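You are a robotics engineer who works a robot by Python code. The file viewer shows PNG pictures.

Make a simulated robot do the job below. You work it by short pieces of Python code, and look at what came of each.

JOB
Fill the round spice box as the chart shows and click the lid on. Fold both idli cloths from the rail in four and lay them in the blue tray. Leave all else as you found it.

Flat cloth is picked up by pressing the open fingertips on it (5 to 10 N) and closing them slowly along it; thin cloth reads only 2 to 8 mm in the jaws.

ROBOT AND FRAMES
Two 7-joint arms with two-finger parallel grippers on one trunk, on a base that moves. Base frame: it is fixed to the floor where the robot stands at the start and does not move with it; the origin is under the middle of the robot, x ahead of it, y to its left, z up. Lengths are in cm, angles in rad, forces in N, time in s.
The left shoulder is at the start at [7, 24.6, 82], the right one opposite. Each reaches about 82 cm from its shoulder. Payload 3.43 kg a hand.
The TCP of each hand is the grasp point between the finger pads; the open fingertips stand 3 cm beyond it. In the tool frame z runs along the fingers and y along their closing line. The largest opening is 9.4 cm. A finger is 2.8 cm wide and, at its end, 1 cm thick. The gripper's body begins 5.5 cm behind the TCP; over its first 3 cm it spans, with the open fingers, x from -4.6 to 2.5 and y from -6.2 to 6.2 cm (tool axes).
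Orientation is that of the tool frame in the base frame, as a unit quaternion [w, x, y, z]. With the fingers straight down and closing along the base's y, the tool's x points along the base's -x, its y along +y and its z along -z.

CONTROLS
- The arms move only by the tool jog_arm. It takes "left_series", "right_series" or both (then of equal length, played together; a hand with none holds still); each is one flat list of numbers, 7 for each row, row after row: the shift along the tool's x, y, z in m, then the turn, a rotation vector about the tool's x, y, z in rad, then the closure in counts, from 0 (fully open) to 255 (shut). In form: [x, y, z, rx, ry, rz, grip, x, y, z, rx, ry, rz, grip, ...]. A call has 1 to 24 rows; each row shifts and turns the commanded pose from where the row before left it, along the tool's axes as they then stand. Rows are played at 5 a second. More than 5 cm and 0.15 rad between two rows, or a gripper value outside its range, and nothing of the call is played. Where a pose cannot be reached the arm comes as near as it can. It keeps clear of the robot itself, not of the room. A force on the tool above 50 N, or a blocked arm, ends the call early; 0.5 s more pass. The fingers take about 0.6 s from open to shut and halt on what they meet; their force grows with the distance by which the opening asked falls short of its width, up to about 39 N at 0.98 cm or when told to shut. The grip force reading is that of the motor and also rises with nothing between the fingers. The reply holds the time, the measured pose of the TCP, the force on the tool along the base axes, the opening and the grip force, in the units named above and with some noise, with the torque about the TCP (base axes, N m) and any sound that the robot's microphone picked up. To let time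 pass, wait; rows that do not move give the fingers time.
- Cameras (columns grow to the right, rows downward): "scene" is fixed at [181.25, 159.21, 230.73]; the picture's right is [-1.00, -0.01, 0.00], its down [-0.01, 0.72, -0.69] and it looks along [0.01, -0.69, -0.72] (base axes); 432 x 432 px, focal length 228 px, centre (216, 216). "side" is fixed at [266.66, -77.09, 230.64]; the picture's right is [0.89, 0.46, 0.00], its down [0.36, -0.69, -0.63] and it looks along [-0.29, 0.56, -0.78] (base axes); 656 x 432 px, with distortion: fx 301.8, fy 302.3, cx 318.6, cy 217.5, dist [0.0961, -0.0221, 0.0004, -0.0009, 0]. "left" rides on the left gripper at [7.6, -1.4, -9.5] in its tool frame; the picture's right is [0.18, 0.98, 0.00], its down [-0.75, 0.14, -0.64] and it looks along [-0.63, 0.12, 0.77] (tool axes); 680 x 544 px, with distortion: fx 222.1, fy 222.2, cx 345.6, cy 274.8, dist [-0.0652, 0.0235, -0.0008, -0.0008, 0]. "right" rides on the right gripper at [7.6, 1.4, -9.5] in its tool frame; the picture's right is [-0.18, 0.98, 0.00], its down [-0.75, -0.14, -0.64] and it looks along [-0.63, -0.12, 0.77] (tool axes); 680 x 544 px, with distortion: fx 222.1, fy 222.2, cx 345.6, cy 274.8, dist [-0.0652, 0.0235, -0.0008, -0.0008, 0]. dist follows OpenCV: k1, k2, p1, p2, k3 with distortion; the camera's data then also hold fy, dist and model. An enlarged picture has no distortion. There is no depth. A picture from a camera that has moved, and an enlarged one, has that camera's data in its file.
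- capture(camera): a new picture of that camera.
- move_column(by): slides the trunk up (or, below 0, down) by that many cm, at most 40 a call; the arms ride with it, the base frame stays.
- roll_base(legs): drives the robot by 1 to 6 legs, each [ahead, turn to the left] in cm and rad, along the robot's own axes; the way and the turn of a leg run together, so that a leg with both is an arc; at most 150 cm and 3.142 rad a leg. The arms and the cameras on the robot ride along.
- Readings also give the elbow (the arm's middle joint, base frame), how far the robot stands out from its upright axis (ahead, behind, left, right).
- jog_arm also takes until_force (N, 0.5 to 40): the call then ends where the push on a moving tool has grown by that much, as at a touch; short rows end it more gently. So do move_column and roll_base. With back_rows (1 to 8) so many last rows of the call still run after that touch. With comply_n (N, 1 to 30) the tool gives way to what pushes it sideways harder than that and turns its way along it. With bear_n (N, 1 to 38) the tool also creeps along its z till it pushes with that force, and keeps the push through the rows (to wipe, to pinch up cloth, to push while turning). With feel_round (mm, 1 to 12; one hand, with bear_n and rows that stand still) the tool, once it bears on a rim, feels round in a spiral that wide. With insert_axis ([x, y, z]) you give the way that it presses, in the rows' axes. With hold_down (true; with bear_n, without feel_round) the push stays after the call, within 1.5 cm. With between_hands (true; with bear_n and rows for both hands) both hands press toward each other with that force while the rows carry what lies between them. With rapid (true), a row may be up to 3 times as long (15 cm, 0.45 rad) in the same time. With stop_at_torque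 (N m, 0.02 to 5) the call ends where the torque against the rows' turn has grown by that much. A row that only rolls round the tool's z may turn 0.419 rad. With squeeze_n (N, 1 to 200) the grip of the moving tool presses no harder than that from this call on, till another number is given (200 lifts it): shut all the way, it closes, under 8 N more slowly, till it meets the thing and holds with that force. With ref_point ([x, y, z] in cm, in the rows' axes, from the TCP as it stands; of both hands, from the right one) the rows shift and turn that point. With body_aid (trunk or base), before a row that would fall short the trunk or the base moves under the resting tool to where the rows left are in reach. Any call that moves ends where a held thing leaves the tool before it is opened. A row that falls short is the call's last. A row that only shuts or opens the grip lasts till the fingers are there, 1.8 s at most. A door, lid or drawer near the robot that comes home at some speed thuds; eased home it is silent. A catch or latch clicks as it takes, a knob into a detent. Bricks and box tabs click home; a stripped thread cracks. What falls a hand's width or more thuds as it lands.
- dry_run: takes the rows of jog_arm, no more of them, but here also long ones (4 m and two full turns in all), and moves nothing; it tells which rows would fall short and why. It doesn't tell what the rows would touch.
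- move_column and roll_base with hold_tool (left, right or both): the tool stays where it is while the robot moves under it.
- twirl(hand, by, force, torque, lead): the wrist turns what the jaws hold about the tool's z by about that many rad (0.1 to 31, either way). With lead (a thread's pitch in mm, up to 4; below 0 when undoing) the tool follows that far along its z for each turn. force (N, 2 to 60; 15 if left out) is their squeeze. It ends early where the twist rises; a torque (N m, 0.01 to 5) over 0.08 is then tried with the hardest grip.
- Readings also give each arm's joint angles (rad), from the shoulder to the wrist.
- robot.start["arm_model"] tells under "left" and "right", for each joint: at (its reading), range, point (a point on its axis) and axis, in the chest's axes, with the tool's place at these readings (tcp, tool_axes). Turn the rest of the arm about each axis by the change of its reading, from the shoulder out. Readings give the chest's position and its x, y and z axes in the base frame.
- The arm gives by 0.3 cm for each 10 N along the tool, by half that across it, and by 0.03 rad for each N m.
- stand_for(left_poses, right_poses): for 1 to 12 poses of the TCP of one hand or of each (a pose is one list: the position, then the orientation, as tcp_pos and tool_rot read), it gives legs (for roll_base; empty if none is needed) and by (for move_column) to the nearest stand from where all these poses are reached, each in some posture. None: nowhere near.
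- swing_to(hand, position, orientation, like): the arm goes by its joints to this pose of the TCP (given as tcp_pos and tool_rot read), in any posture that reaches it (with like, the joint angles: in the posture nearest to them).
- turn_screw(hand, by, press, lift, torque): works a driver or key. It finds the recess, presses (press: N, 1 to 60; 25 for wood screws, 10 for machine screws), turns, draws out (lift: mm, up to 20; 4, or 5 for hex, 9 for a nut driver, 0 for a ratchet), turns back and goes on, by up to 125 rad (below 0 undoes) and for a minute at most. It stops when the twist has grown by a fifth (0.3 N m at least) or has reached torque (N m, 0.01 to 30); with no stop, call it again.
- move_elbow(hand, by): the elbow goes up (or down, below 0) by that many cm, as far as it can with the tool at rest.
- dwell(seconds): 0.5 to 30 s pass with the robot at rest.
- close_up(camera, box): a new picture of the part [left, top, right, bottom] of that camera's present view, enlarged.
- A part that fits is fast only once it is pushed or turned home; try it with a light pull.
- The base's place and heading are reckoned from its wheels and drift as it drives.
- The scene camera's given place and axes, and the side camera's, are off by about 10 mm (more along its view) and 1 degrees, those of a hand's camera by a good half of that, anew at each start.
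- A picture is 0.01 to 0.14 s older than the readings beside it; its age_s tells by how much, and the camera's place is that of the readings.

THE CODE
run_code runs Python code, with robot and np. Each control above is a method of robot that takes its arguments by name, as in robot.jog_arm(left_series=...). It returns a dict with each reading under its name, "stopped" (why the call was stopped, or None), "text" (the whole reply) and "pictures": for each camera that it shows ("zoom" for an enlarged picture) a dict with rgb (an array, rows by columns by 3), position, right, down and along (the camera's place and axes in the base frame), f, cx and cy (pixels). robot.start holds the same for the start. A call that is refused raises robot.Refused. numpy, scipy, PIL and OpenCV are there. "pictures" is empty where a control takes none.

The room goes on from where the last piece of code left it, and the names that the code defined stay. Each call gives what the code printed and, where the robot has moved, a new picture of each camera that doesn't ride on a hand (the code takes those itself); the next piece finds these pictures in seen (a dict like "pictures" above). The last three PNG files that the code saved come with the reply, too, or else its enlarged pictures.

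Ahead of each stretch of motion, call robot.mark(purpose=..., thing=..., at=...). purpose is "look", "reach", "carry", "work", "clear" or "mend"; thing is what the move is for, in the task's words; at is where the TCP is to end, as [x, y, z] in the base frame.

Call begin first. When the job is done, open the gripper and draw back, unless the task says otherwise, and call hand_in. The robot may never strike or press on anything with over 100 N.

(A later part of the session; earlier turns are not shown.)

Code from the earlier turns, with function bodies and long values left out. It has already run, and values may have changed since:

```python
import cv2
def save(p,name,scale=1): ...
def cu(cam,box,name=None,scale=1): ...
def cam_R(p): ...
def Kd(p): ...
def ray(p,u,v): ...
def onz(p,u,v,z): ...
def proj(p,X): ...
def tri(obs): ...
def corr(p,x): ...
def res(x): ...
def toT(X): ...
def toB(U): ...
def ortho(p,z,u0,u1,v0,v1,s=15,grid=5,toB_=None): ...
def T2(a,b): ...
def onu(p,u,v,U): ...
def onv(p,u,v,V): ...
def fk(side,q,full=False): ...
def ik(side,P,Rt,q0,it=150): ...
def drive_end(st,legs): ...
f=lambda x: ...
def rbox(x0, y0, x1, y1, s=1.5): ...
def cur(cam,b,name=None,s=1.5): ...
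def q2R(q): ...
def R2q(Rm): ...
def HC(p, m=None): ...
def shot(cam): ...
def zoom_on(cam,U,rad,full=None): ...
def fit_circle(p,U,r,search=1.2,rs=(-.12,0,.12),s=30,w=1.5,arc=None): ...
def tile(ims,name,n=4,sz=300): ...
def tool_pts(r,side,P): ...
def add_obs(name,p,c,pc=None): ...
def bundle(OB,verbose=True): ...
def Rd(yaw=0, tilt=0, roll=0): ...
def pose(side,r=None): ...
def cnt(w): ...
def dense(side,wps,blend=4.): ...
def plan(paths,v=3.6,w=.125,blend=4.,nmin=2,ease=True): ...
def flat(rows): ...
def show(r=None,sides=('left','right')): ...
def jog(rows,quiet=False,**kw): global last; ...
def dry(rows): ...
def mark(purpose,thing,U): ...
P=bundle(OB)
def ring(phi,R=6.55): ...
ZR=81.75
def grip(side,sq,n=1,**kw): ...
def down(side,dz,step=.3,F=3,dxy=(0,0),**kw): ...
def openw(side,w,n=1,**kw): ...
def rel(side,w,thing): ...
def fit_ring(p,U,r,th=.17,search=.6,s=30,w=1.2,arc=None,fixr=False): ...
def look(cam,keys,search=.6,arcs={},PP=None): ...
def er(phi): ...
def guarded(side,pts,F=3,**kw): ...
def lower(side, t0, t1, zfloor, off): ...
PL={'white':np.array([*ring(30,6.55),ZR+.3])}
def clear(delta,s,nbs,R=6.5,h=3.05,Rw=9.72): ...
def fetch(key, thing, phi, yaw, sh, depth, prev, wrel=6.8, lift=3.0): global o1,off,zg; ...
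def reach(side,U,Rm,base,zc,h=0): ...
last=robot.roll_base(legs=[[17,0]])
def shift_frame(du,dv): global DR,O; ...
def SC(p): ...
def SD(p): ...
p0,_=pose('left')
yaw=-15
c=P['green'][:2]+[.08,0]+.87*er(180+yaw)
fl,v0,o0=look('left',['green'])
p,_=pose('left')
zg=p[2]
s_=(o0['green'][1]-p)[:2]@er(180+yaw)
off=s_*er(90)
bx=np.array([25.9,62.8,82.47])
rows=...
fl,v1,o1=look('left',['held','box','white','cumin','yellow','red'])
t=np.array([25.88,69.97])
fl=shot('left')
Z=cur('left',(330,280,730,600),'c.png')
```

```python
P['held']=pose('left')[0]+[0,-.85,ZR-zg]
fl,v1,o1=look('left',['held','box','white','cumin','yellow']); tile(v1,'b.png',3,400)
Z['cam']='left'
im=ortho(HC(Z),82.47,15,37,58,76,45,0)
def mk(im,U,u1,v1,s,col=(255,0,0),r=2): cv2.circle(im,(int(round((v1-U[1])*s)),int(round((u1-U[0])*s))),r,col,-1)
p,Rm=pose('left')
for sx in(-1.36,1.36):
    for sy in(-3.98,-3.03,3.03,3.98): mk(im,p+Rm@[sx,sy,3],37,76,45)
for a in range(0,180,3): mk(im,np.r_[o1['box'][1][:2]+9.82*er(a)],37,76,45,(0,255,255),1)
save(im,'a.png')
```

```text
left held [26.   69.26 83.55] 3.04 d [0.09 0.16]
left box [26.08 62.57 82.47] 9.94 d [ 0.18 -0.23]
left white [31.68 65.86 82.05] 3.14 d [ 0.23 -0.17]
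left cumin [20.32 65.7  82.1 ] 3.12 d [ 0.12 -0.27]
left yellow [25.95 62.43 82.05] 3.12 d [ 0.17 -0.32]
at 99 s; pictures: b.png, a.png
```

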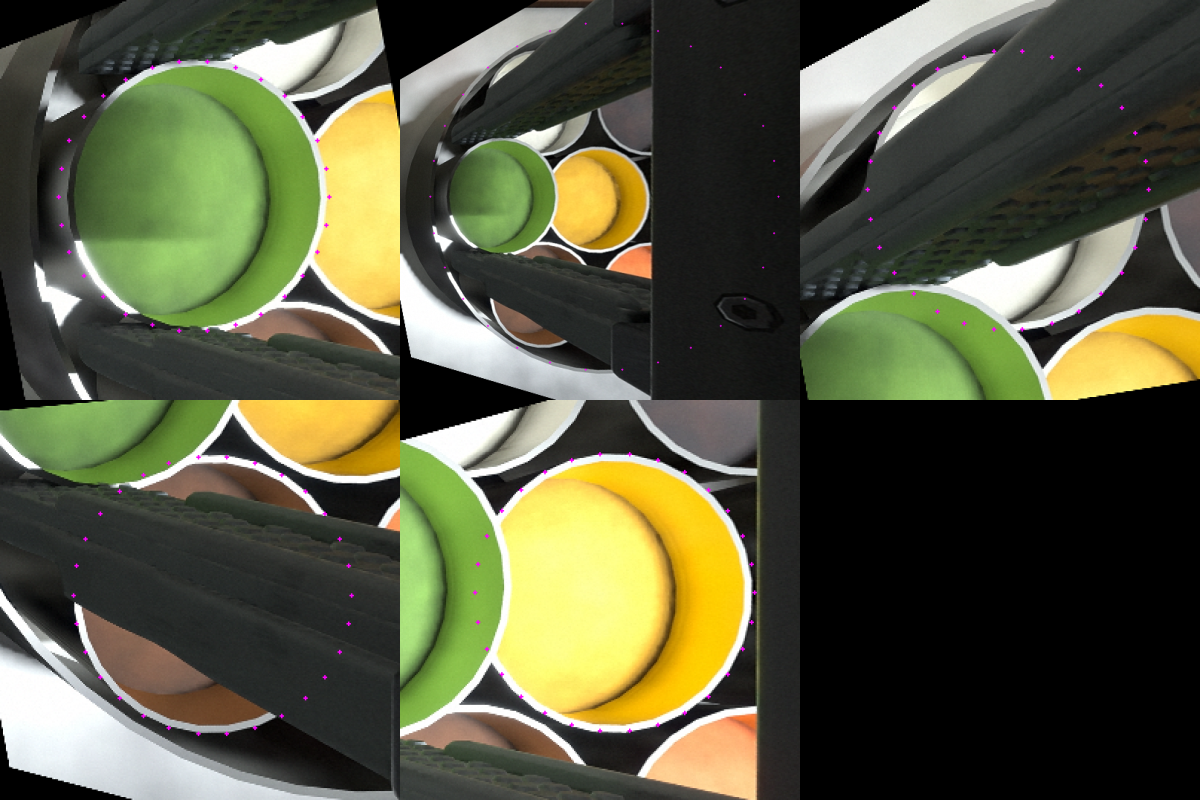

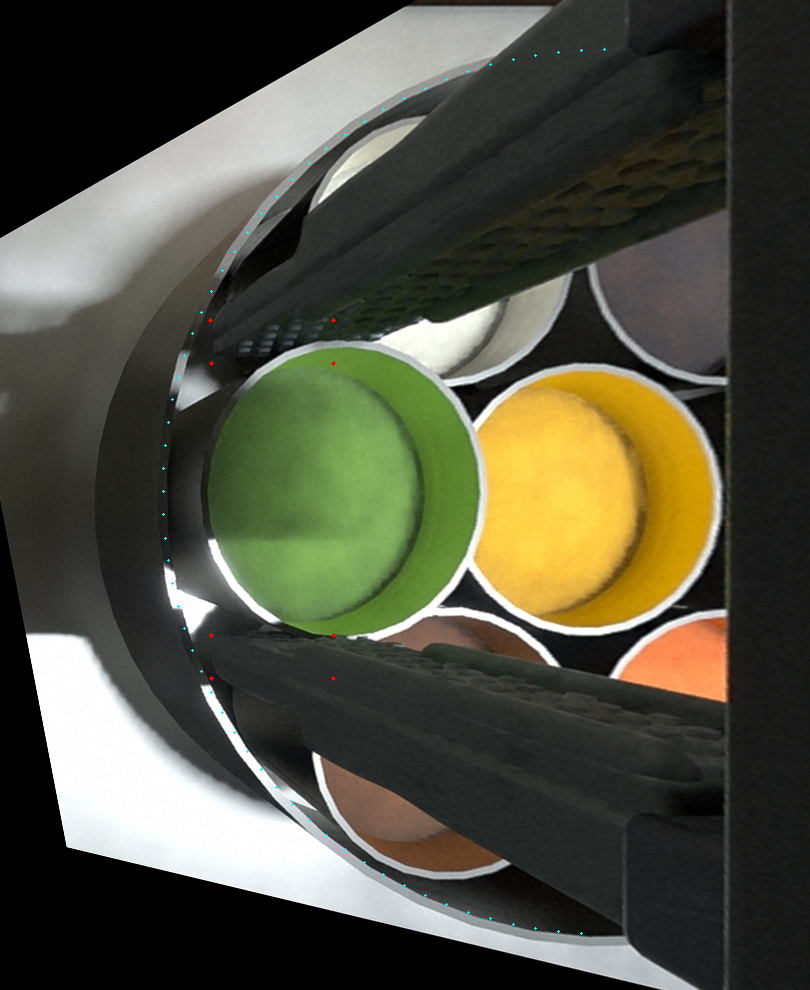

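```python
z0=pose('left')[0][2]; t=[25.9,69.8]
guarded('left',[[*t,z0]]+[[*t,z] for z in np.arange(z0-.25,zg-.15,-.25)])
print('floor at',pose('left')[0][2]-zg)
fl=shot('left'); Z=cur('left',(330,280,730,600),'c.png')
```

```text
left T [25.94 69.81 84.5 ] z [0.0, 0.0, -1.0] y [1.0, 0.001, 0.0] F [-0.   0.2 -0.6] open 5.92 gf 11.9 elb [  1.  92. 108.] q [2.562, 1.47, 0.471, 2.347, -1.061, -1.719, -0.227]
t 101.5 stopped: stopped in row 8 (left hand): the force on the tool changed by as much as was asked; the commanded pose now lies on the row's line, as far along as the tool got ["left joints allow a turn about the tool's z of: [2.793, -5.236]", "stopped in row 8 (left hand): the force on the tool changed by as much as was asked; the commanded pose now lies on the row's line, as far along as the tool got"] chest [ -9.89  38.54 106.04]
floor at 0.5600000000000023
at 102 s; pictures: scene, side, c.png
```

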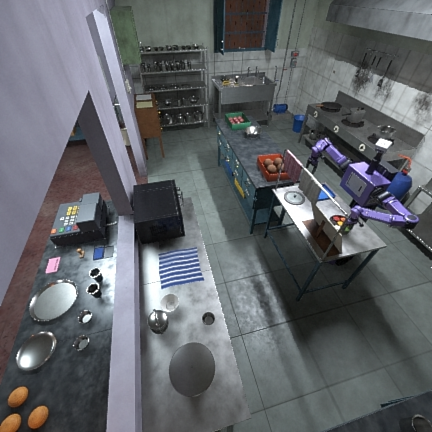

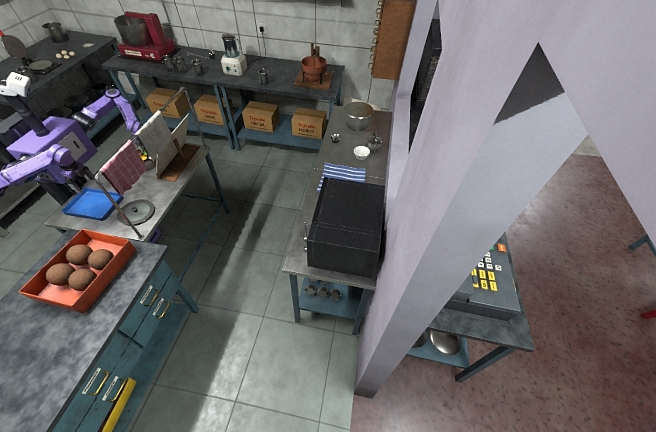

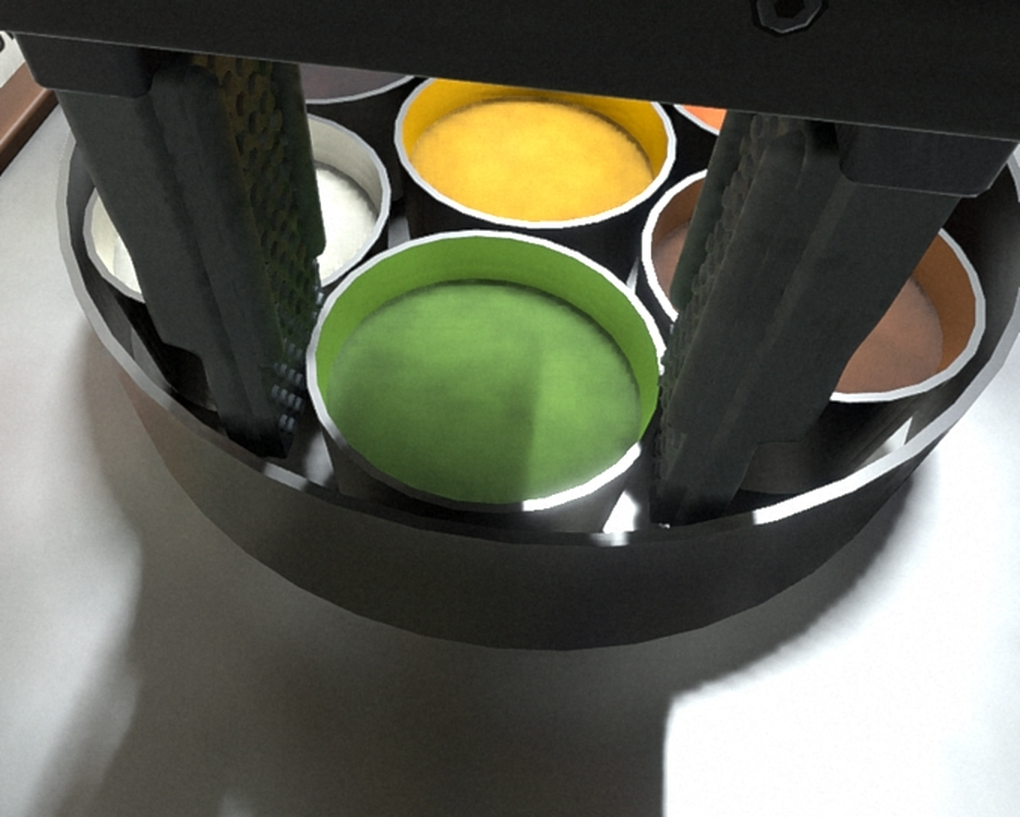

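```python
PL['green']=np.array([26.0,69.1,ZR+.35]); P['green']=PL['green']
P['lid']=np.array([46.95,18.07,79.33])
rel('left',6.45,'fennel cup')
p0,_=pose('left'); ld=P['lid']
mark('reach','lid',[ld[0],ld[1],86.5])
rows=plan({'left':[(p0+[0,0,2.5],None,6.45),(p0+[0,0,7],None,7.5),([27,81,99],Rd(-90),9.0)],
           'right':[([ld[0]-4,ld[1]-2,95],Rd(25),6),([ld[0],ld[1],86.5],Rd(35),5.2)]},blend=4,v=3)
dry(rows); jog(rows)
fl,v1,o1=look('left',['box','yellow','white','mustard','red','orange','cumin','green'])
fr,v2,o2=look('right',['lid']); tile(v1+v2,'a.png',3,400); save(np.rot90(fl['rgb'],2),'b.png',1.5); save(np.rot90(fr['rgb'],2),'c.png',1.5)
```

```text
11 rows: every row is in reach
left T [26.95 81.03 98.92] z [0.004, -0.005, -1.0] y [1.0, 0.001, 0.004] F [-0.1  0.6  0.1] open 9.1 gf 0.0 elb [ -2.  92. 105.] q [2.656, 1.663, 0.888, 2.08, -0.412, -2.555, -0.077]
right T [46.96 18.07 86.53] z [-0.004, 0.001, -1.0] y [-0.572, 0.82, 0.004] F [-0.7 -0.2  0.2] open 5.29 gf 0.2 elb [ 21.  -3. 110.] q [1.766, 0.717, 1.285, 1.497, -0.881, -1.717, 0.674]
t 105.2 stopped: None ["left joints allow a turn about the tool's z of: [2.967, -3.142]", "right joints allow a turn about the tool's z of: [3.491, -4.189]"] chest [ -9.88  38.55 106.07]
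left box [26.04 62.54 82.47] 9.97 d [ 0.14 -0.26]
left yellow [25.95 62.54 82.05] 3.08 d [ 0.17 -0.21]
left white [31.85 65.67 82.05] 3.16 d [ 0.4  -0.36]
left mustard [31.66 59.5  82.1 ] 3.08 d [ 0.2 -0. ]
left red [26.   56.28 82.1 ] 3.08 d [ 0.1  -0.07]
left orange [20.29 59.43 82.1 ] 3.08 d [ 0.1  -0.07]
left cumin [20.2  65.68 82.1 ] 3.08 d [ 0.   -0.29]
left green [26.06 69.11 82.1 ] 3.11 d [0.06 0.01]
right lid [46.91 18.05 79.33] 10.26 d [-0.04 -0.02]
at 105 s; pictures: scene, side, a.png, b.png, c.png
```

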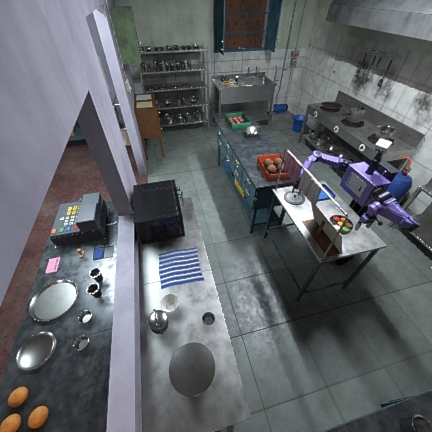

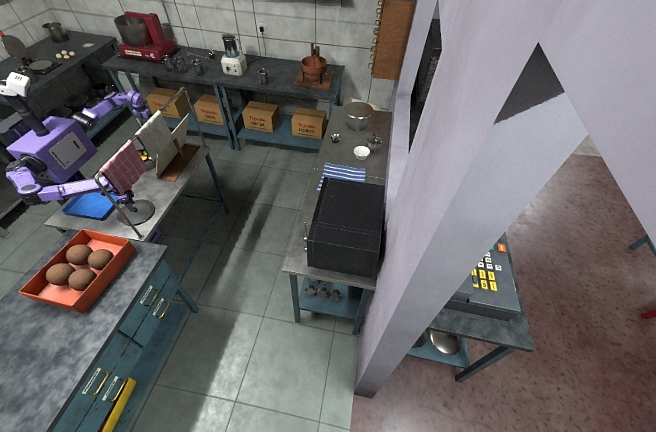

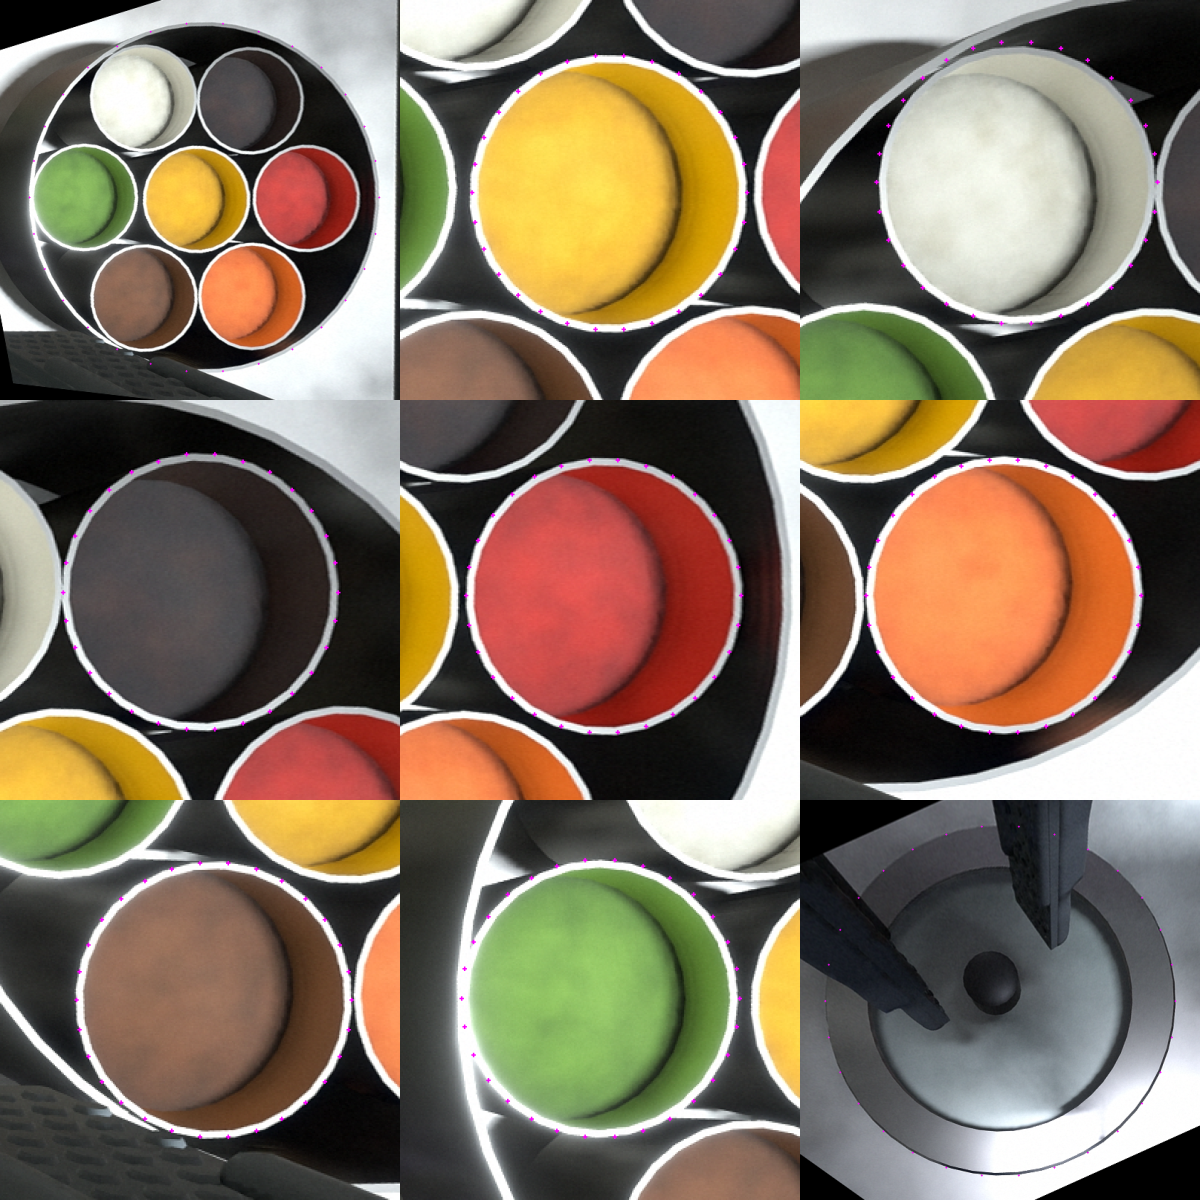

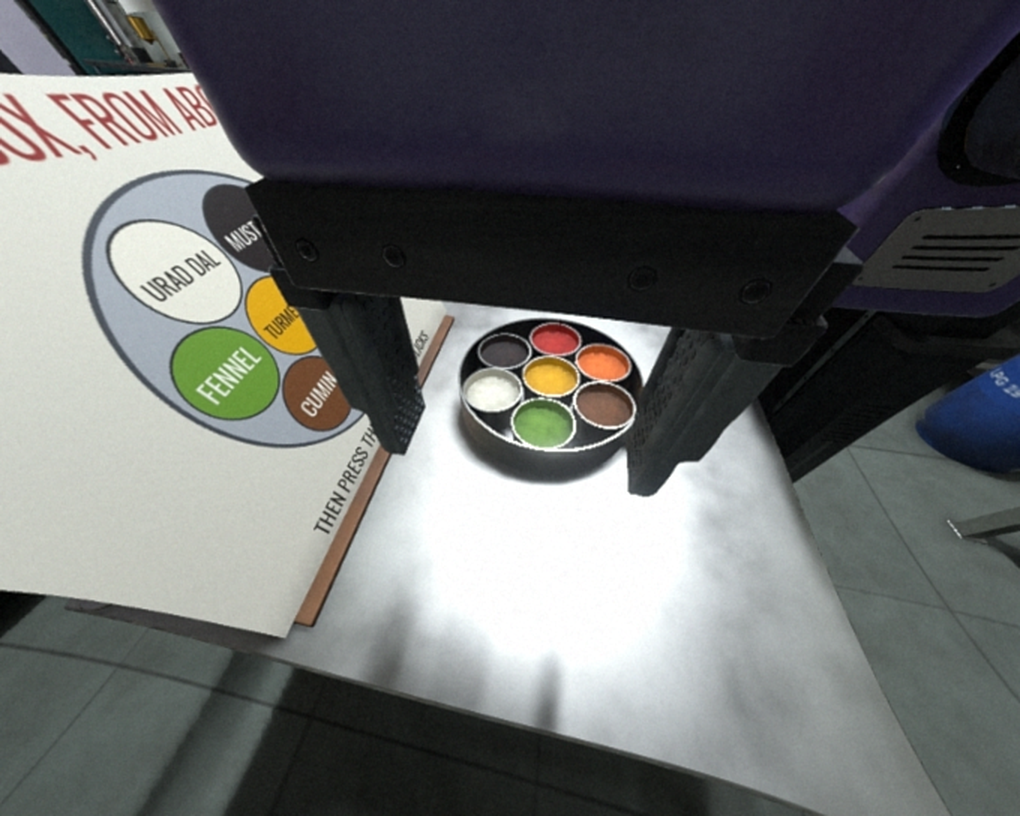

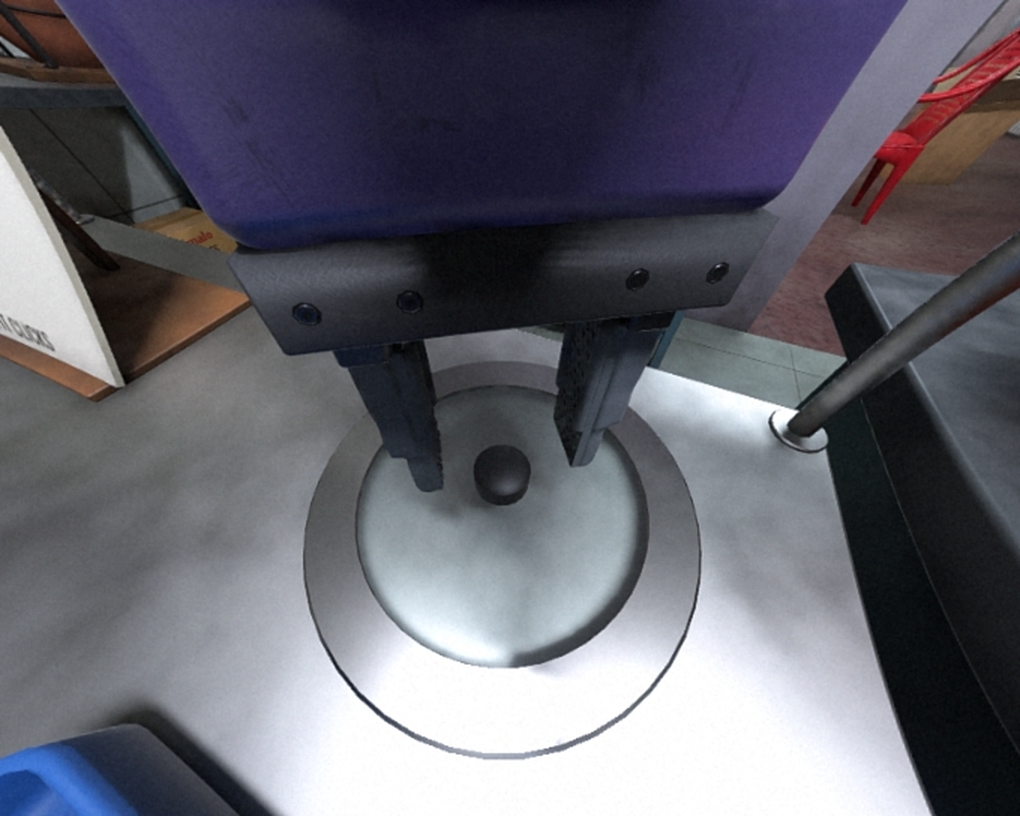

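```python
P['box']=np.array([26.02,62.58,82.47]); bx=P['box']
for k,(p,c,_,pc) in o1.items():
    if k!='box': P[k]=c
ld=o2['lid'][1]; pz=o2['lid'][0]
print('window',fit_ring(HC(pz),ld,7.75,th=0,s=24)[:2])
mark('reach','lid',[ld[0],ld[1],83])
jog(plan({'right':[([ld[0],ld[1],83.0],Rd(35),4.2)]},v=2))
grip('right',38); assert 2<last['right_opening']<3
p,_=pose('right'); zl=p[2]; loff=(ld-p)[:2]; print(loff)
t=bx[:2]-loff
rows=plan({'right':[(p+[-1,0,7],Rd(35)),([30,40,zl+8],Rd(35)),([*t,zl+8],Rd(35)),([*t,zl+6],Rd(35))]},blend=6,v=3.2); dry(rows)
```

```text
window (array([47.01, 18.11, 79.33]), np.float64(7.748207640005401))
right T [46.92 18.01 83.01] z [0.003, -0.004, -1.0] y [-0.572, 0.82, -0.004] F [-0.3 -0.1  0.2] open 4.29 gf 0.0 elb [ 21.  -3. 108.] q [1.693, 0.717, 1.288, 1.497, -0.97, -1.648, 0.653]
t 106.4 stopped: None ["right joints allow a turn about the tool's z of: [3.491, -3.84]"] chest [ -9.89  38.54 106.06]
right T [46.92 18.   83.01] z [0.003, -0.004, -1.0] y [-0.572, 0.82, -0.004] F [-0.7 -0.2  1. ] open 2.7 gf 38.6 elb [ 21.  -3. 108.] q [1.693, 0.717, 1.288, 1.497, -0.97, -1.648, 0.654]
t 106.9 stopped: None ["right joints allow a turn about the tool's z of: [3.491, -3.84]"] chest [ -9.89  38.54 106.07]
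[-0.01  0.05]
20 rows: right hand would fall short: row 19 (row 19: joint 2 at its end (1 is at the shoulder); short by 0.9 cm and 0.0 rad; no clear posture reaches the last pose from here; it does with the tool turned by [0.157, 0.209, 0.0] rad about the base axes; with body_aid the robot looks for a place from which the rows are in reach)
at 107 s; pictures: scene, side
```

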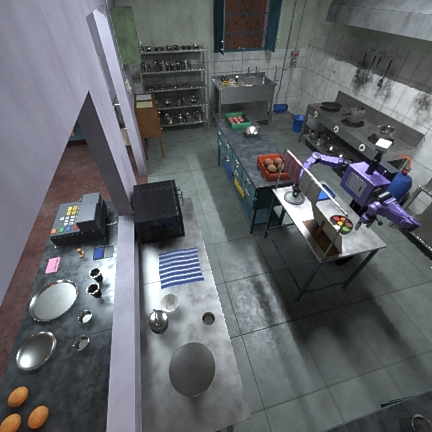

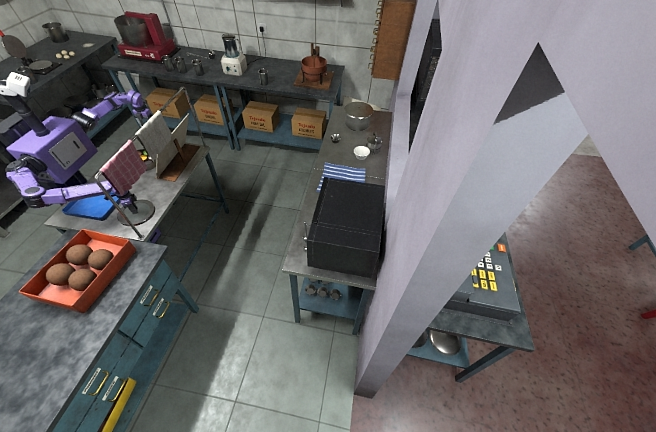

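```python
mark('carry','lid',[*t,zl+4])
jog(plan({'right':[(p+[-1,0,6],Rd(35)),([32,33,zl+8],Rd(30))]},blend=4,v=3.2))
last=robot.roll_base(legs=[[0,float(np.radians(15))]]); show()
rows=plan({'right':[([*t,zl+8],Rd(45)),([*t,zl+5.8],Rd(45))]},blend=2,v=3); dry(rows)
fl,v1,o1=look('left',['box','yellow','green','white','cumin'],search=.9); tile(v1,'a.png',3,400); save(np.rot90(fl['rgb'],2),'b.png',1.5)
```

```text
right T [31.95 32.97 90.94] z [-0.0, 0.002, -1.0] y [-0.507, 0.862, 0.002] F [-0.4 -0.2 -1.3] open 2.7 gf 38.8 elb [ 22.   1. 115.] q [1.965, 0.559, 1.288, 1.97, -0.787, -1.655, 1.318]
t 109.3 stopped: None ["right joints allow a turn about the tool's z of: [2.967, -5.061]"] chest [ -9.88  38.56 106.03]
left T [14.71 89.07 98.9 ] z [0.004, -0.001, -1.0] y [0.966, 0.258, 0.004] F [ 0.3 -0.6  0. ] open 9.1 gf 0.0 elb [-16.  93. 105.] q [2.656, 1.663, 0.89, 2.08, -0.412, -2.557, -0.077]
right T [31.96 43.89 90.91] z [-0.001, 0.004, -1.0] y [-0.712, 0.702, 0.003] F [-0.6 -0.2 -1.6] open 2.7 gf 38.9 elb [ 30.  11. 115.] q [1.967, 0.56, 1.286, 1.974, -0.789, -1.653, 1.316]
t 110.7 stopped: None [] chest [ -9.86  38.5  106.03]
9 rows: every row is in reach
left box [25.95 62.64 82.47] 9.94 d [-0.07  0.06]
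left yellow [25.89 62.66 82.05] 3.06 d [-0.05  0.12]
left green [26.   69.15 82.1 ] 3.1 d [-0.06  0.05]
left white [31.78 65.73 82.05] 3.12 d [-0.07  0.06]
left cumin [20.13 65.7  82.1 ] 3.12 d [-0.08  0.02]
at 111 s; pictures: scene, side, a.png, b.png
```

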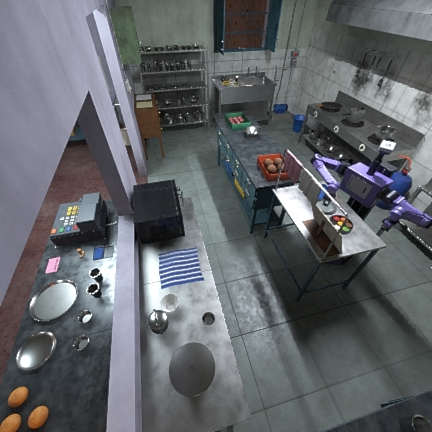

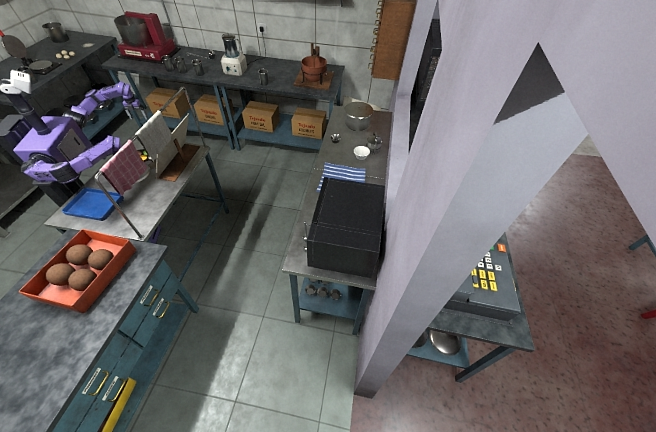

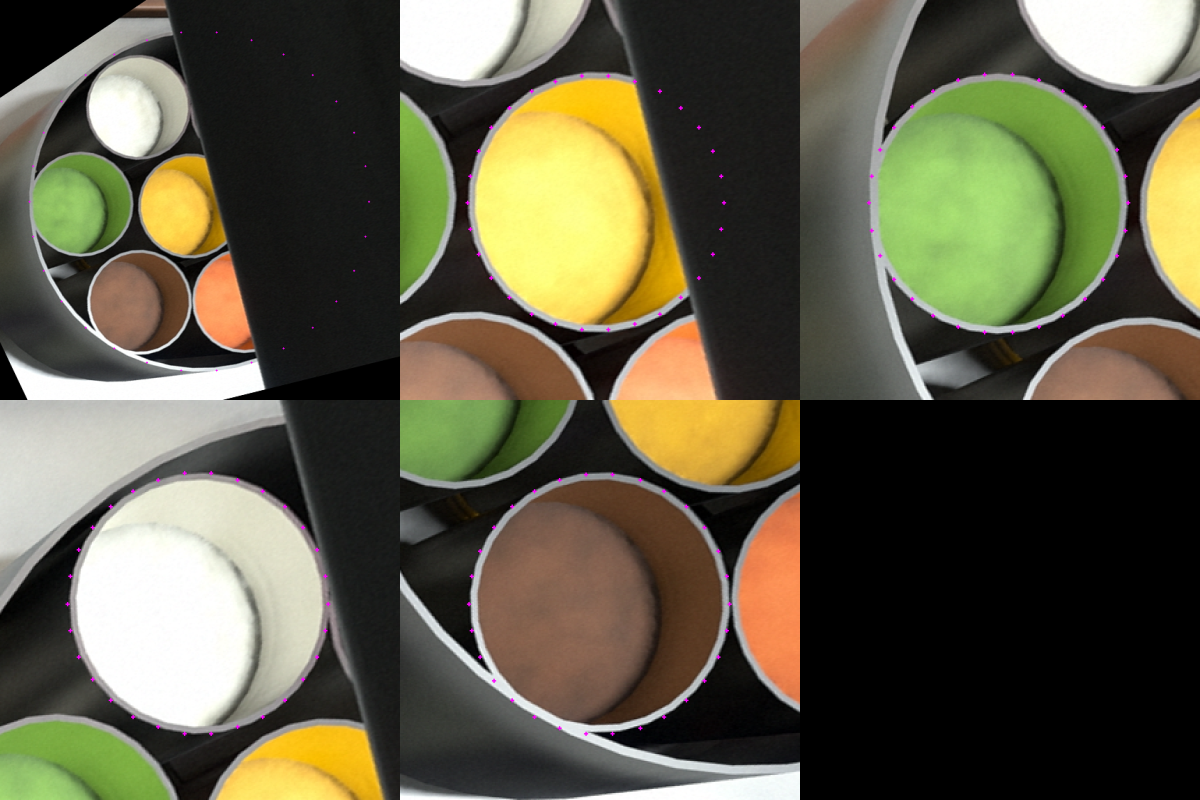

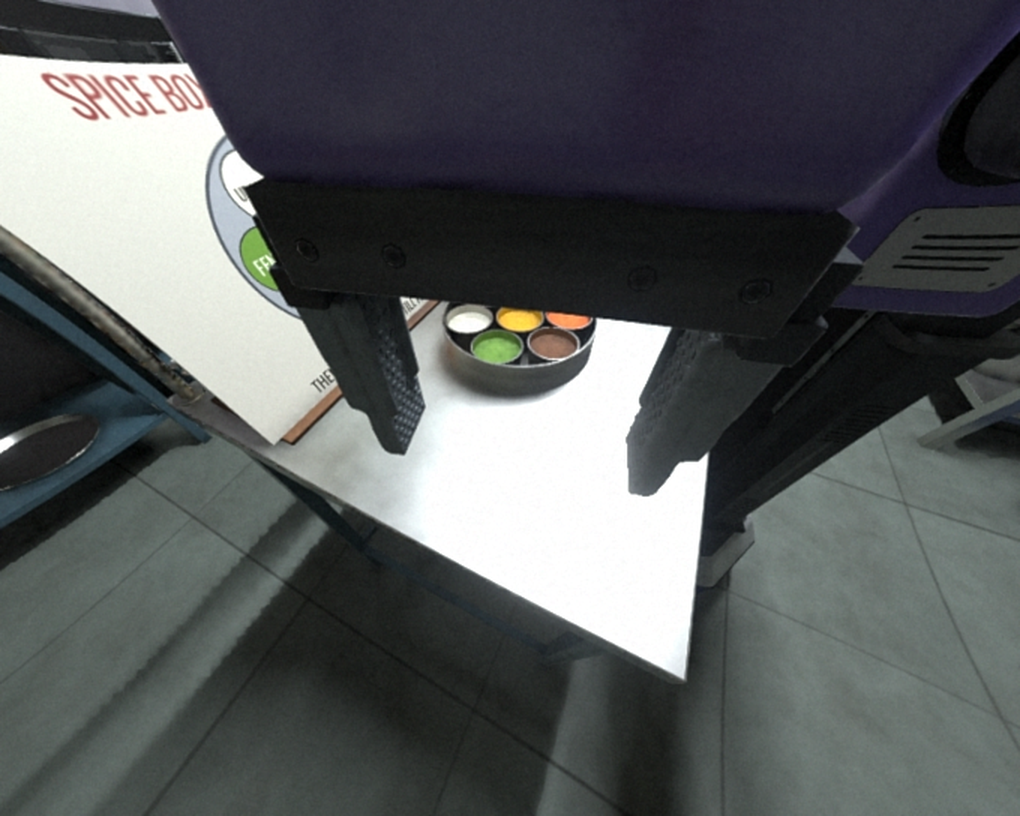

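```python
for k in('yellow','white','mustard','red','orange','cumin','green','box'): P[k]=P[k]+[-.07,.06,0]
jog(rows)
p,Rm=pose('right')
P['lid']=np.array([p[0],p[1],79.33+p[2]-zl])
fr,v2,o2=look('right',['lid','yellow','orange','red','cumin','mustard']); pz=o2['lid'][0]
cw,rw,vw=fit_ring(HC(pz),P['lid'],7.75,th=0,s=24); print('window',cw,rw)
tile(v2+[vw],'a.png',4,300); save(np.rot90(fr['rgb'],2),'b.png',1.5)
Z=cur('left',(420,280,620,420),'c.png')
```

```text
right T [25.97 62.54 88.84] z [-0.001, 0.004, -1.0] y [-0.706, 0.709, 0.003] F [-0.1 -0.4 -1.6] open 2.7 gf 39.1 elb [ 28.  30. 114.] q [1.885, -0.098, 1.323, 1.435, -0.737, -1.606, 1.421]
t 113.0 stopped: None ["right joints allow a turn about the tool's z of: [1.92, -5.061]"] chest [ -9.9   38.57 106.06]
right lid [26.09 62.64 85.16] 10.15 d [0.12 0.1 ]
right yellow [25.94 62.69 82.05] 3.1 d [0.06 0.09]
right orange [20.32 59.47 82.1 ] 3.1 d [ 0.1  -0.02]
right red [26.01 56.34 82.1 ] 3.08 d [ 0.08 -0.01]
right cumin [20.21 65.73 82.1 ] 3.09 d [ 0.08 -0.01]
right mustard [31.64 59.57 82.1 ] 3.07 d [0.05 0.02]
window [26.09 62.6  85.16] 7.751689034862288
at 113 s; pictures: scene, side, a.png, b.png, c.png
```

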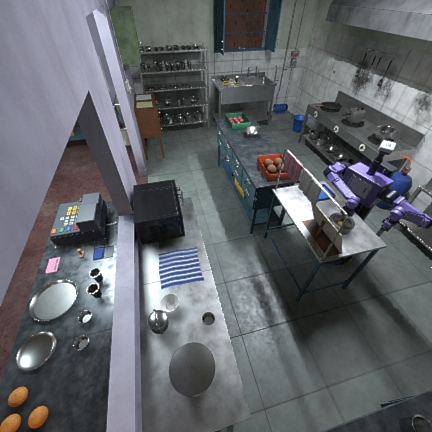

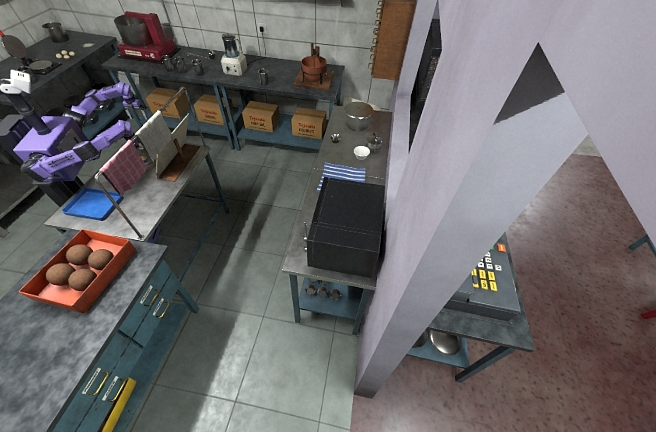

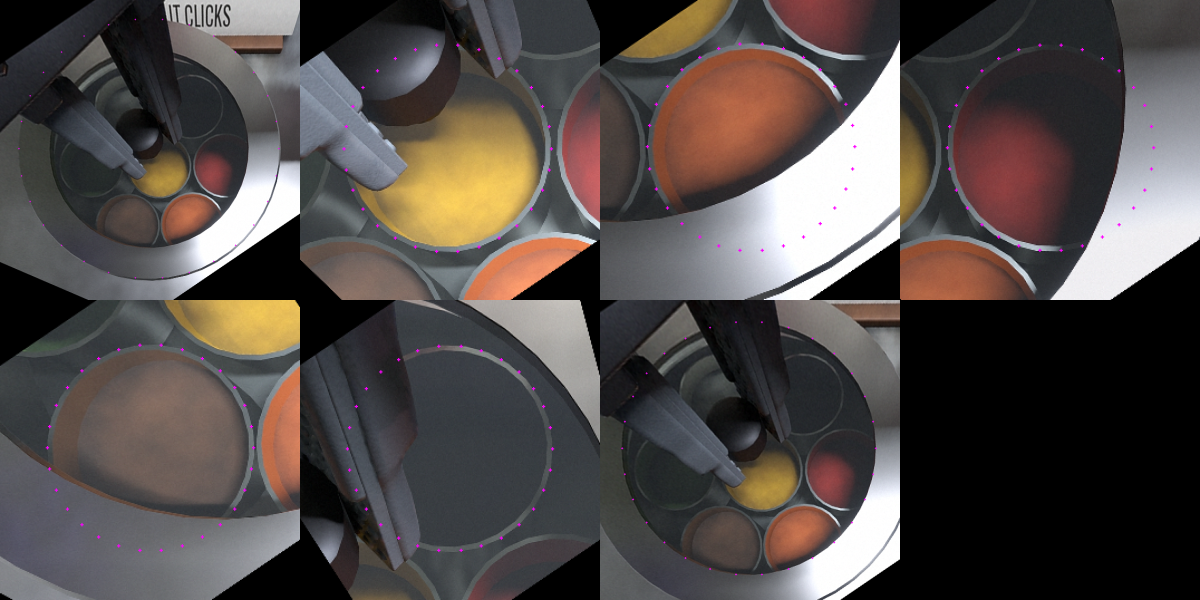

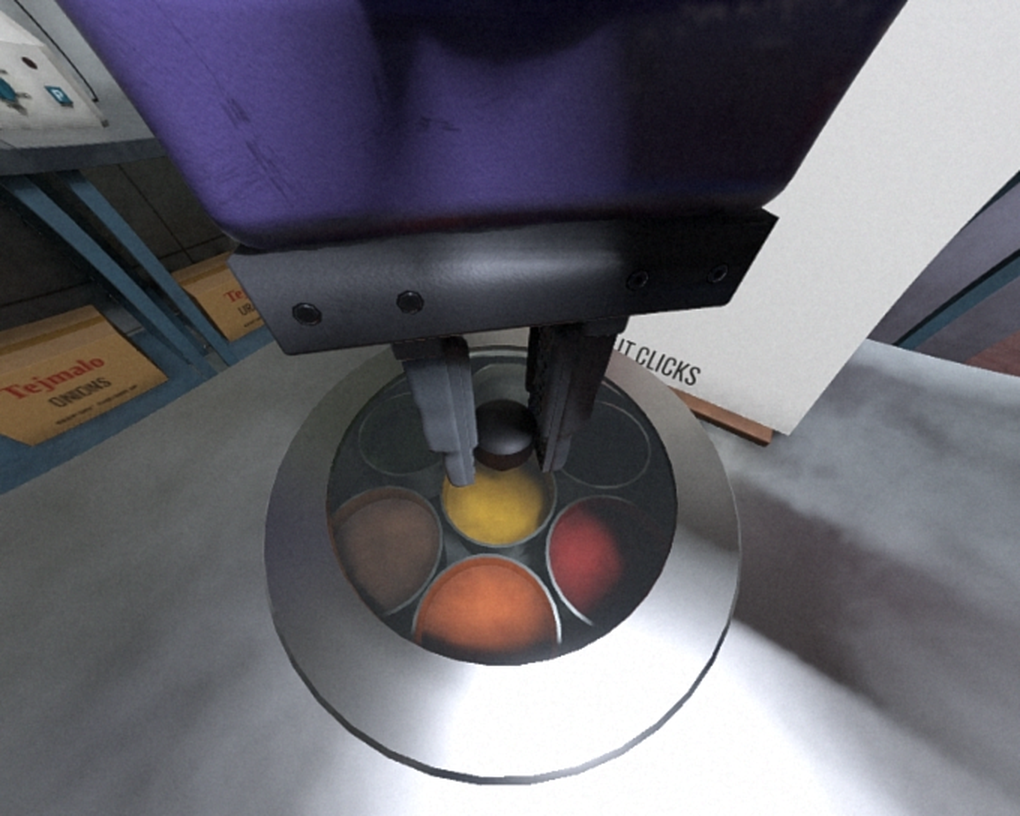

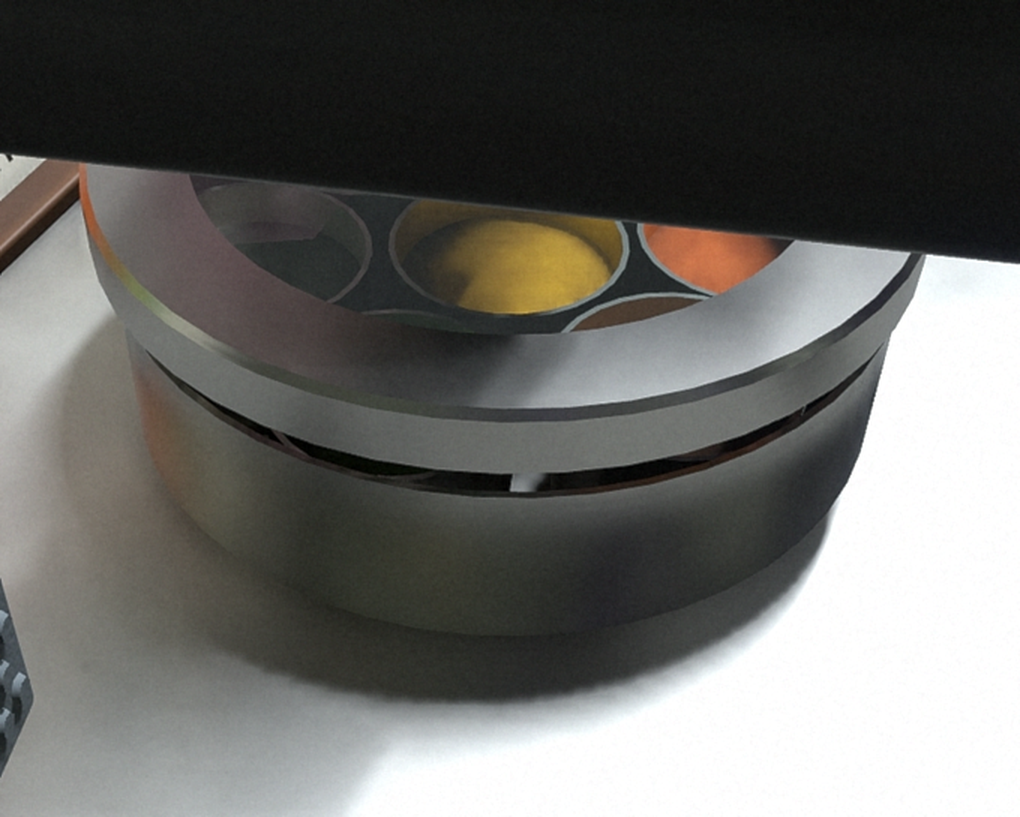

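```python
mark('work','lid',[p[0],p[1],86.4])
guarded('right',[[p[0]-.04,p[1]+.02,z] for z in np.arange(p[2]-.3,86.0,-.3)],F=6)
print(last['right_moment'])
Z=cur('left',(420,280,620,420),'c.png')
```

```text
right T [25.95 62.59 86.83] z [0.002, 0.0, -1.0] y [-0.705, 0.709, -0.001] F [-0.4 -0.3 -1.2] open 2.7 gf 39.4 elb [ 28.  30. 113.] q [1.852, -0.11, 1.299, 1.431, -0.78, -1.578, 1.417]
t 115.4 stopped: stopped in row 9 (right hand): the force on the tool changed by as much as was asked; the commanded pose now lies on the row's line, as far along as the tool got ["right joints allow a turn about the tool's z of: [1.92, -5.061]", "stopped in row 9 (right hand): the force on the tool changed by as much as was asked; the commanded pose now lies on the row's line, as far along as the tool got"] chest [ -9.9   38.55 106.01]
[0.1, -0.01, 0.04]
at 115 s; pictures: scene, side, c.png
```

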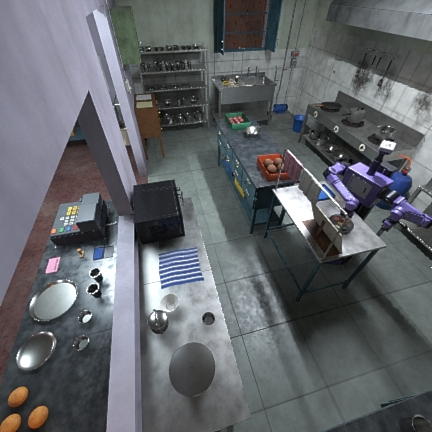

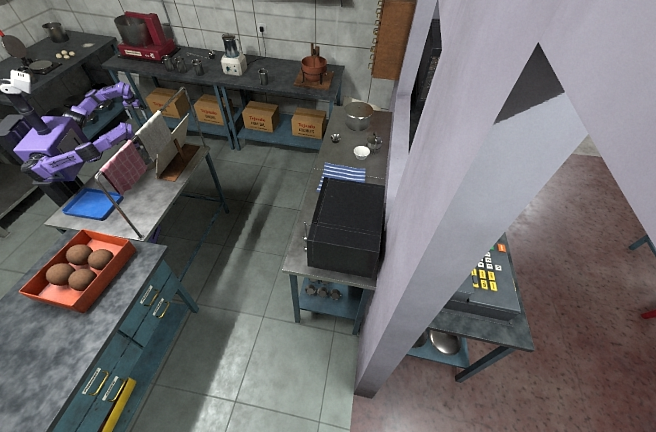

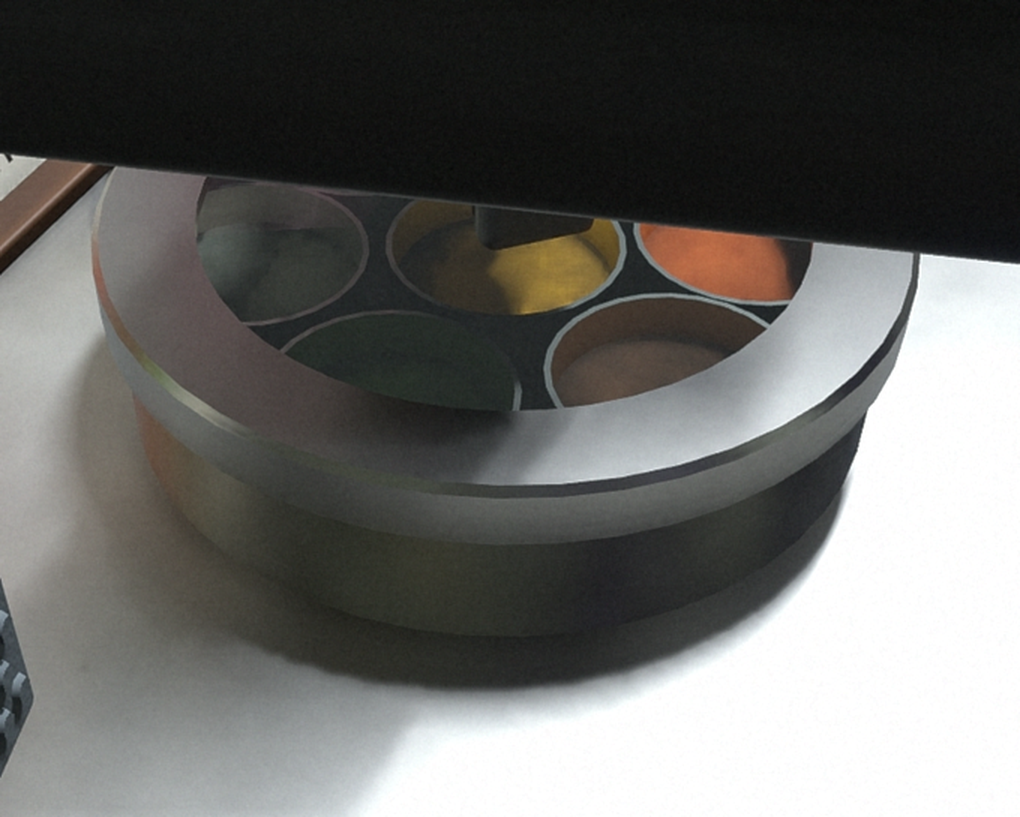

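```python
jog({'right':[[0,0,0,0,0,0,255]]*4},bear_n=25)
print(last['right_moment'])
Z=cur('left',(420,280,620,420),'c.png')
```

```text
right T [25.92 62.61 86.68] z [0.007, 0.004, -1.0] y [-0.705, 0.709, -0.002] F [ 1.8  0.  23.3] open 2.7 gf 39.4 elb [ 28.  30. 113.] q [1.85, -0.112, 1.293, 1.429, -0.787, -1.564, 1.412]
t 116.5 stopped: None ["right joints allow a turn about the tool's z of: [1.92, -5.061]", 'heard: snap'] chest [-10.04  38.46 106.04]
[0.0, 0.01, 0.06]
at 116 s; pictures: scene, side, c.png
```

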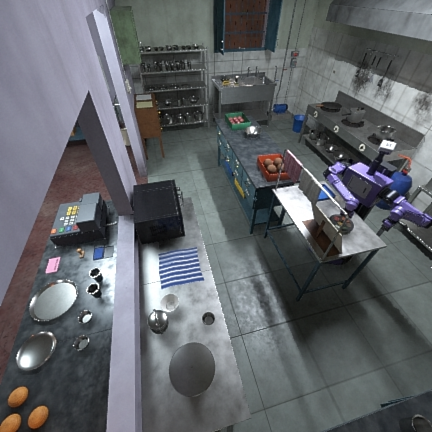

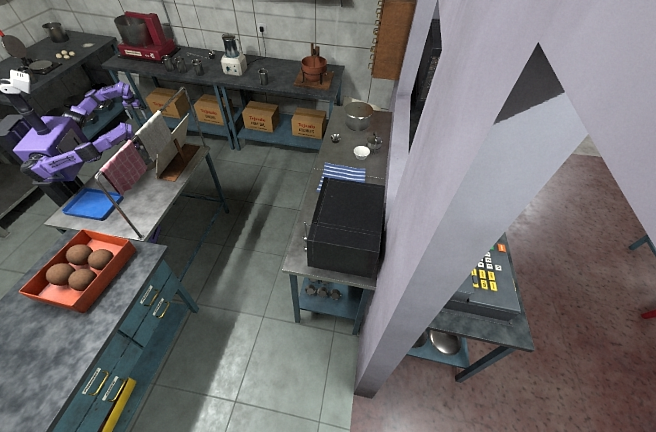

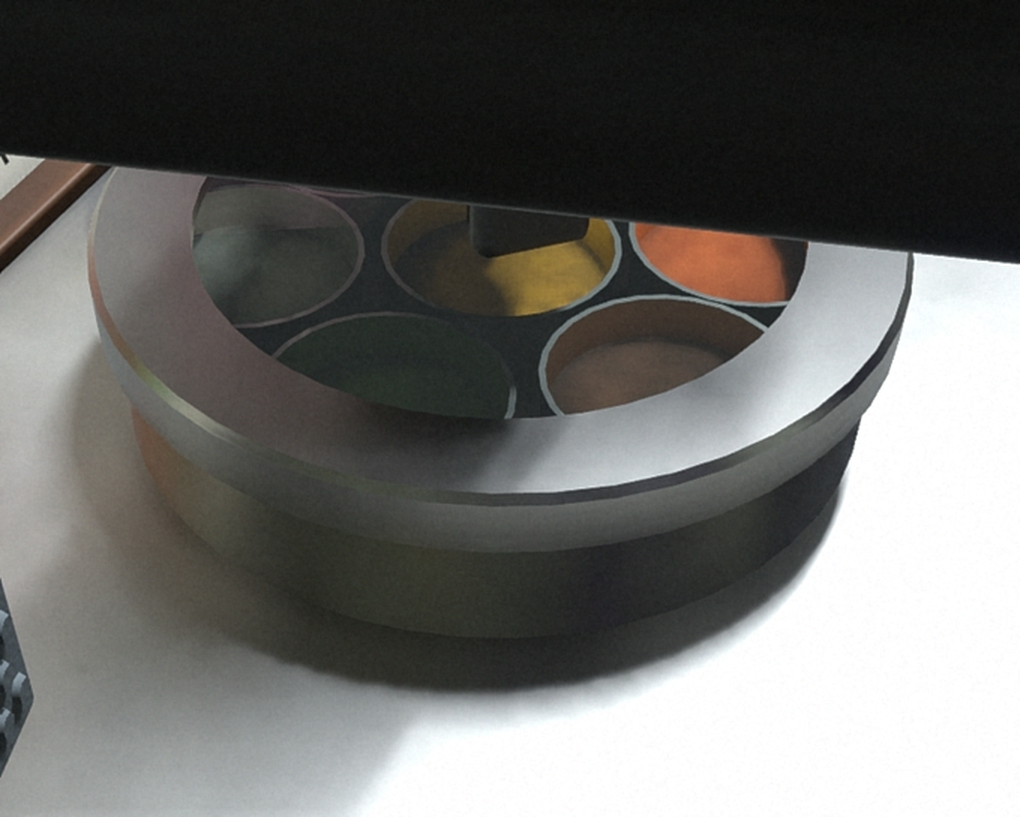

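```python
mark('work','lid',pose('right')[0]+[0,0,.2])
jog({'right':[[0,0,-.003,0,0,0,255]]*2+[[0,0,-.002,0,0,0,255]]+[[0,0,0,0,0,0,255]]*2})
Z=cur('left',(420,280,620,420),'c.png')
```

```text
right T [25.92 62.61 86.68] z [0.007, 0.006, -1.0] y [-0.705, 0.709, -0.001] F [0.2 0.1 4.1] open 2.7 gf 38.8 elb [ 28.  30. 113.] q [1.859, -0.11, 1.288, 1.436, -0.784, -1.557, 1.412]
t 117.5 stopped: None ["right joints allow a turn about the tool's z of: [1.92, -5.061]"] chest [ -9.93  38.54 106.01]
at 118 s; pictures: scene, side, c.png
```

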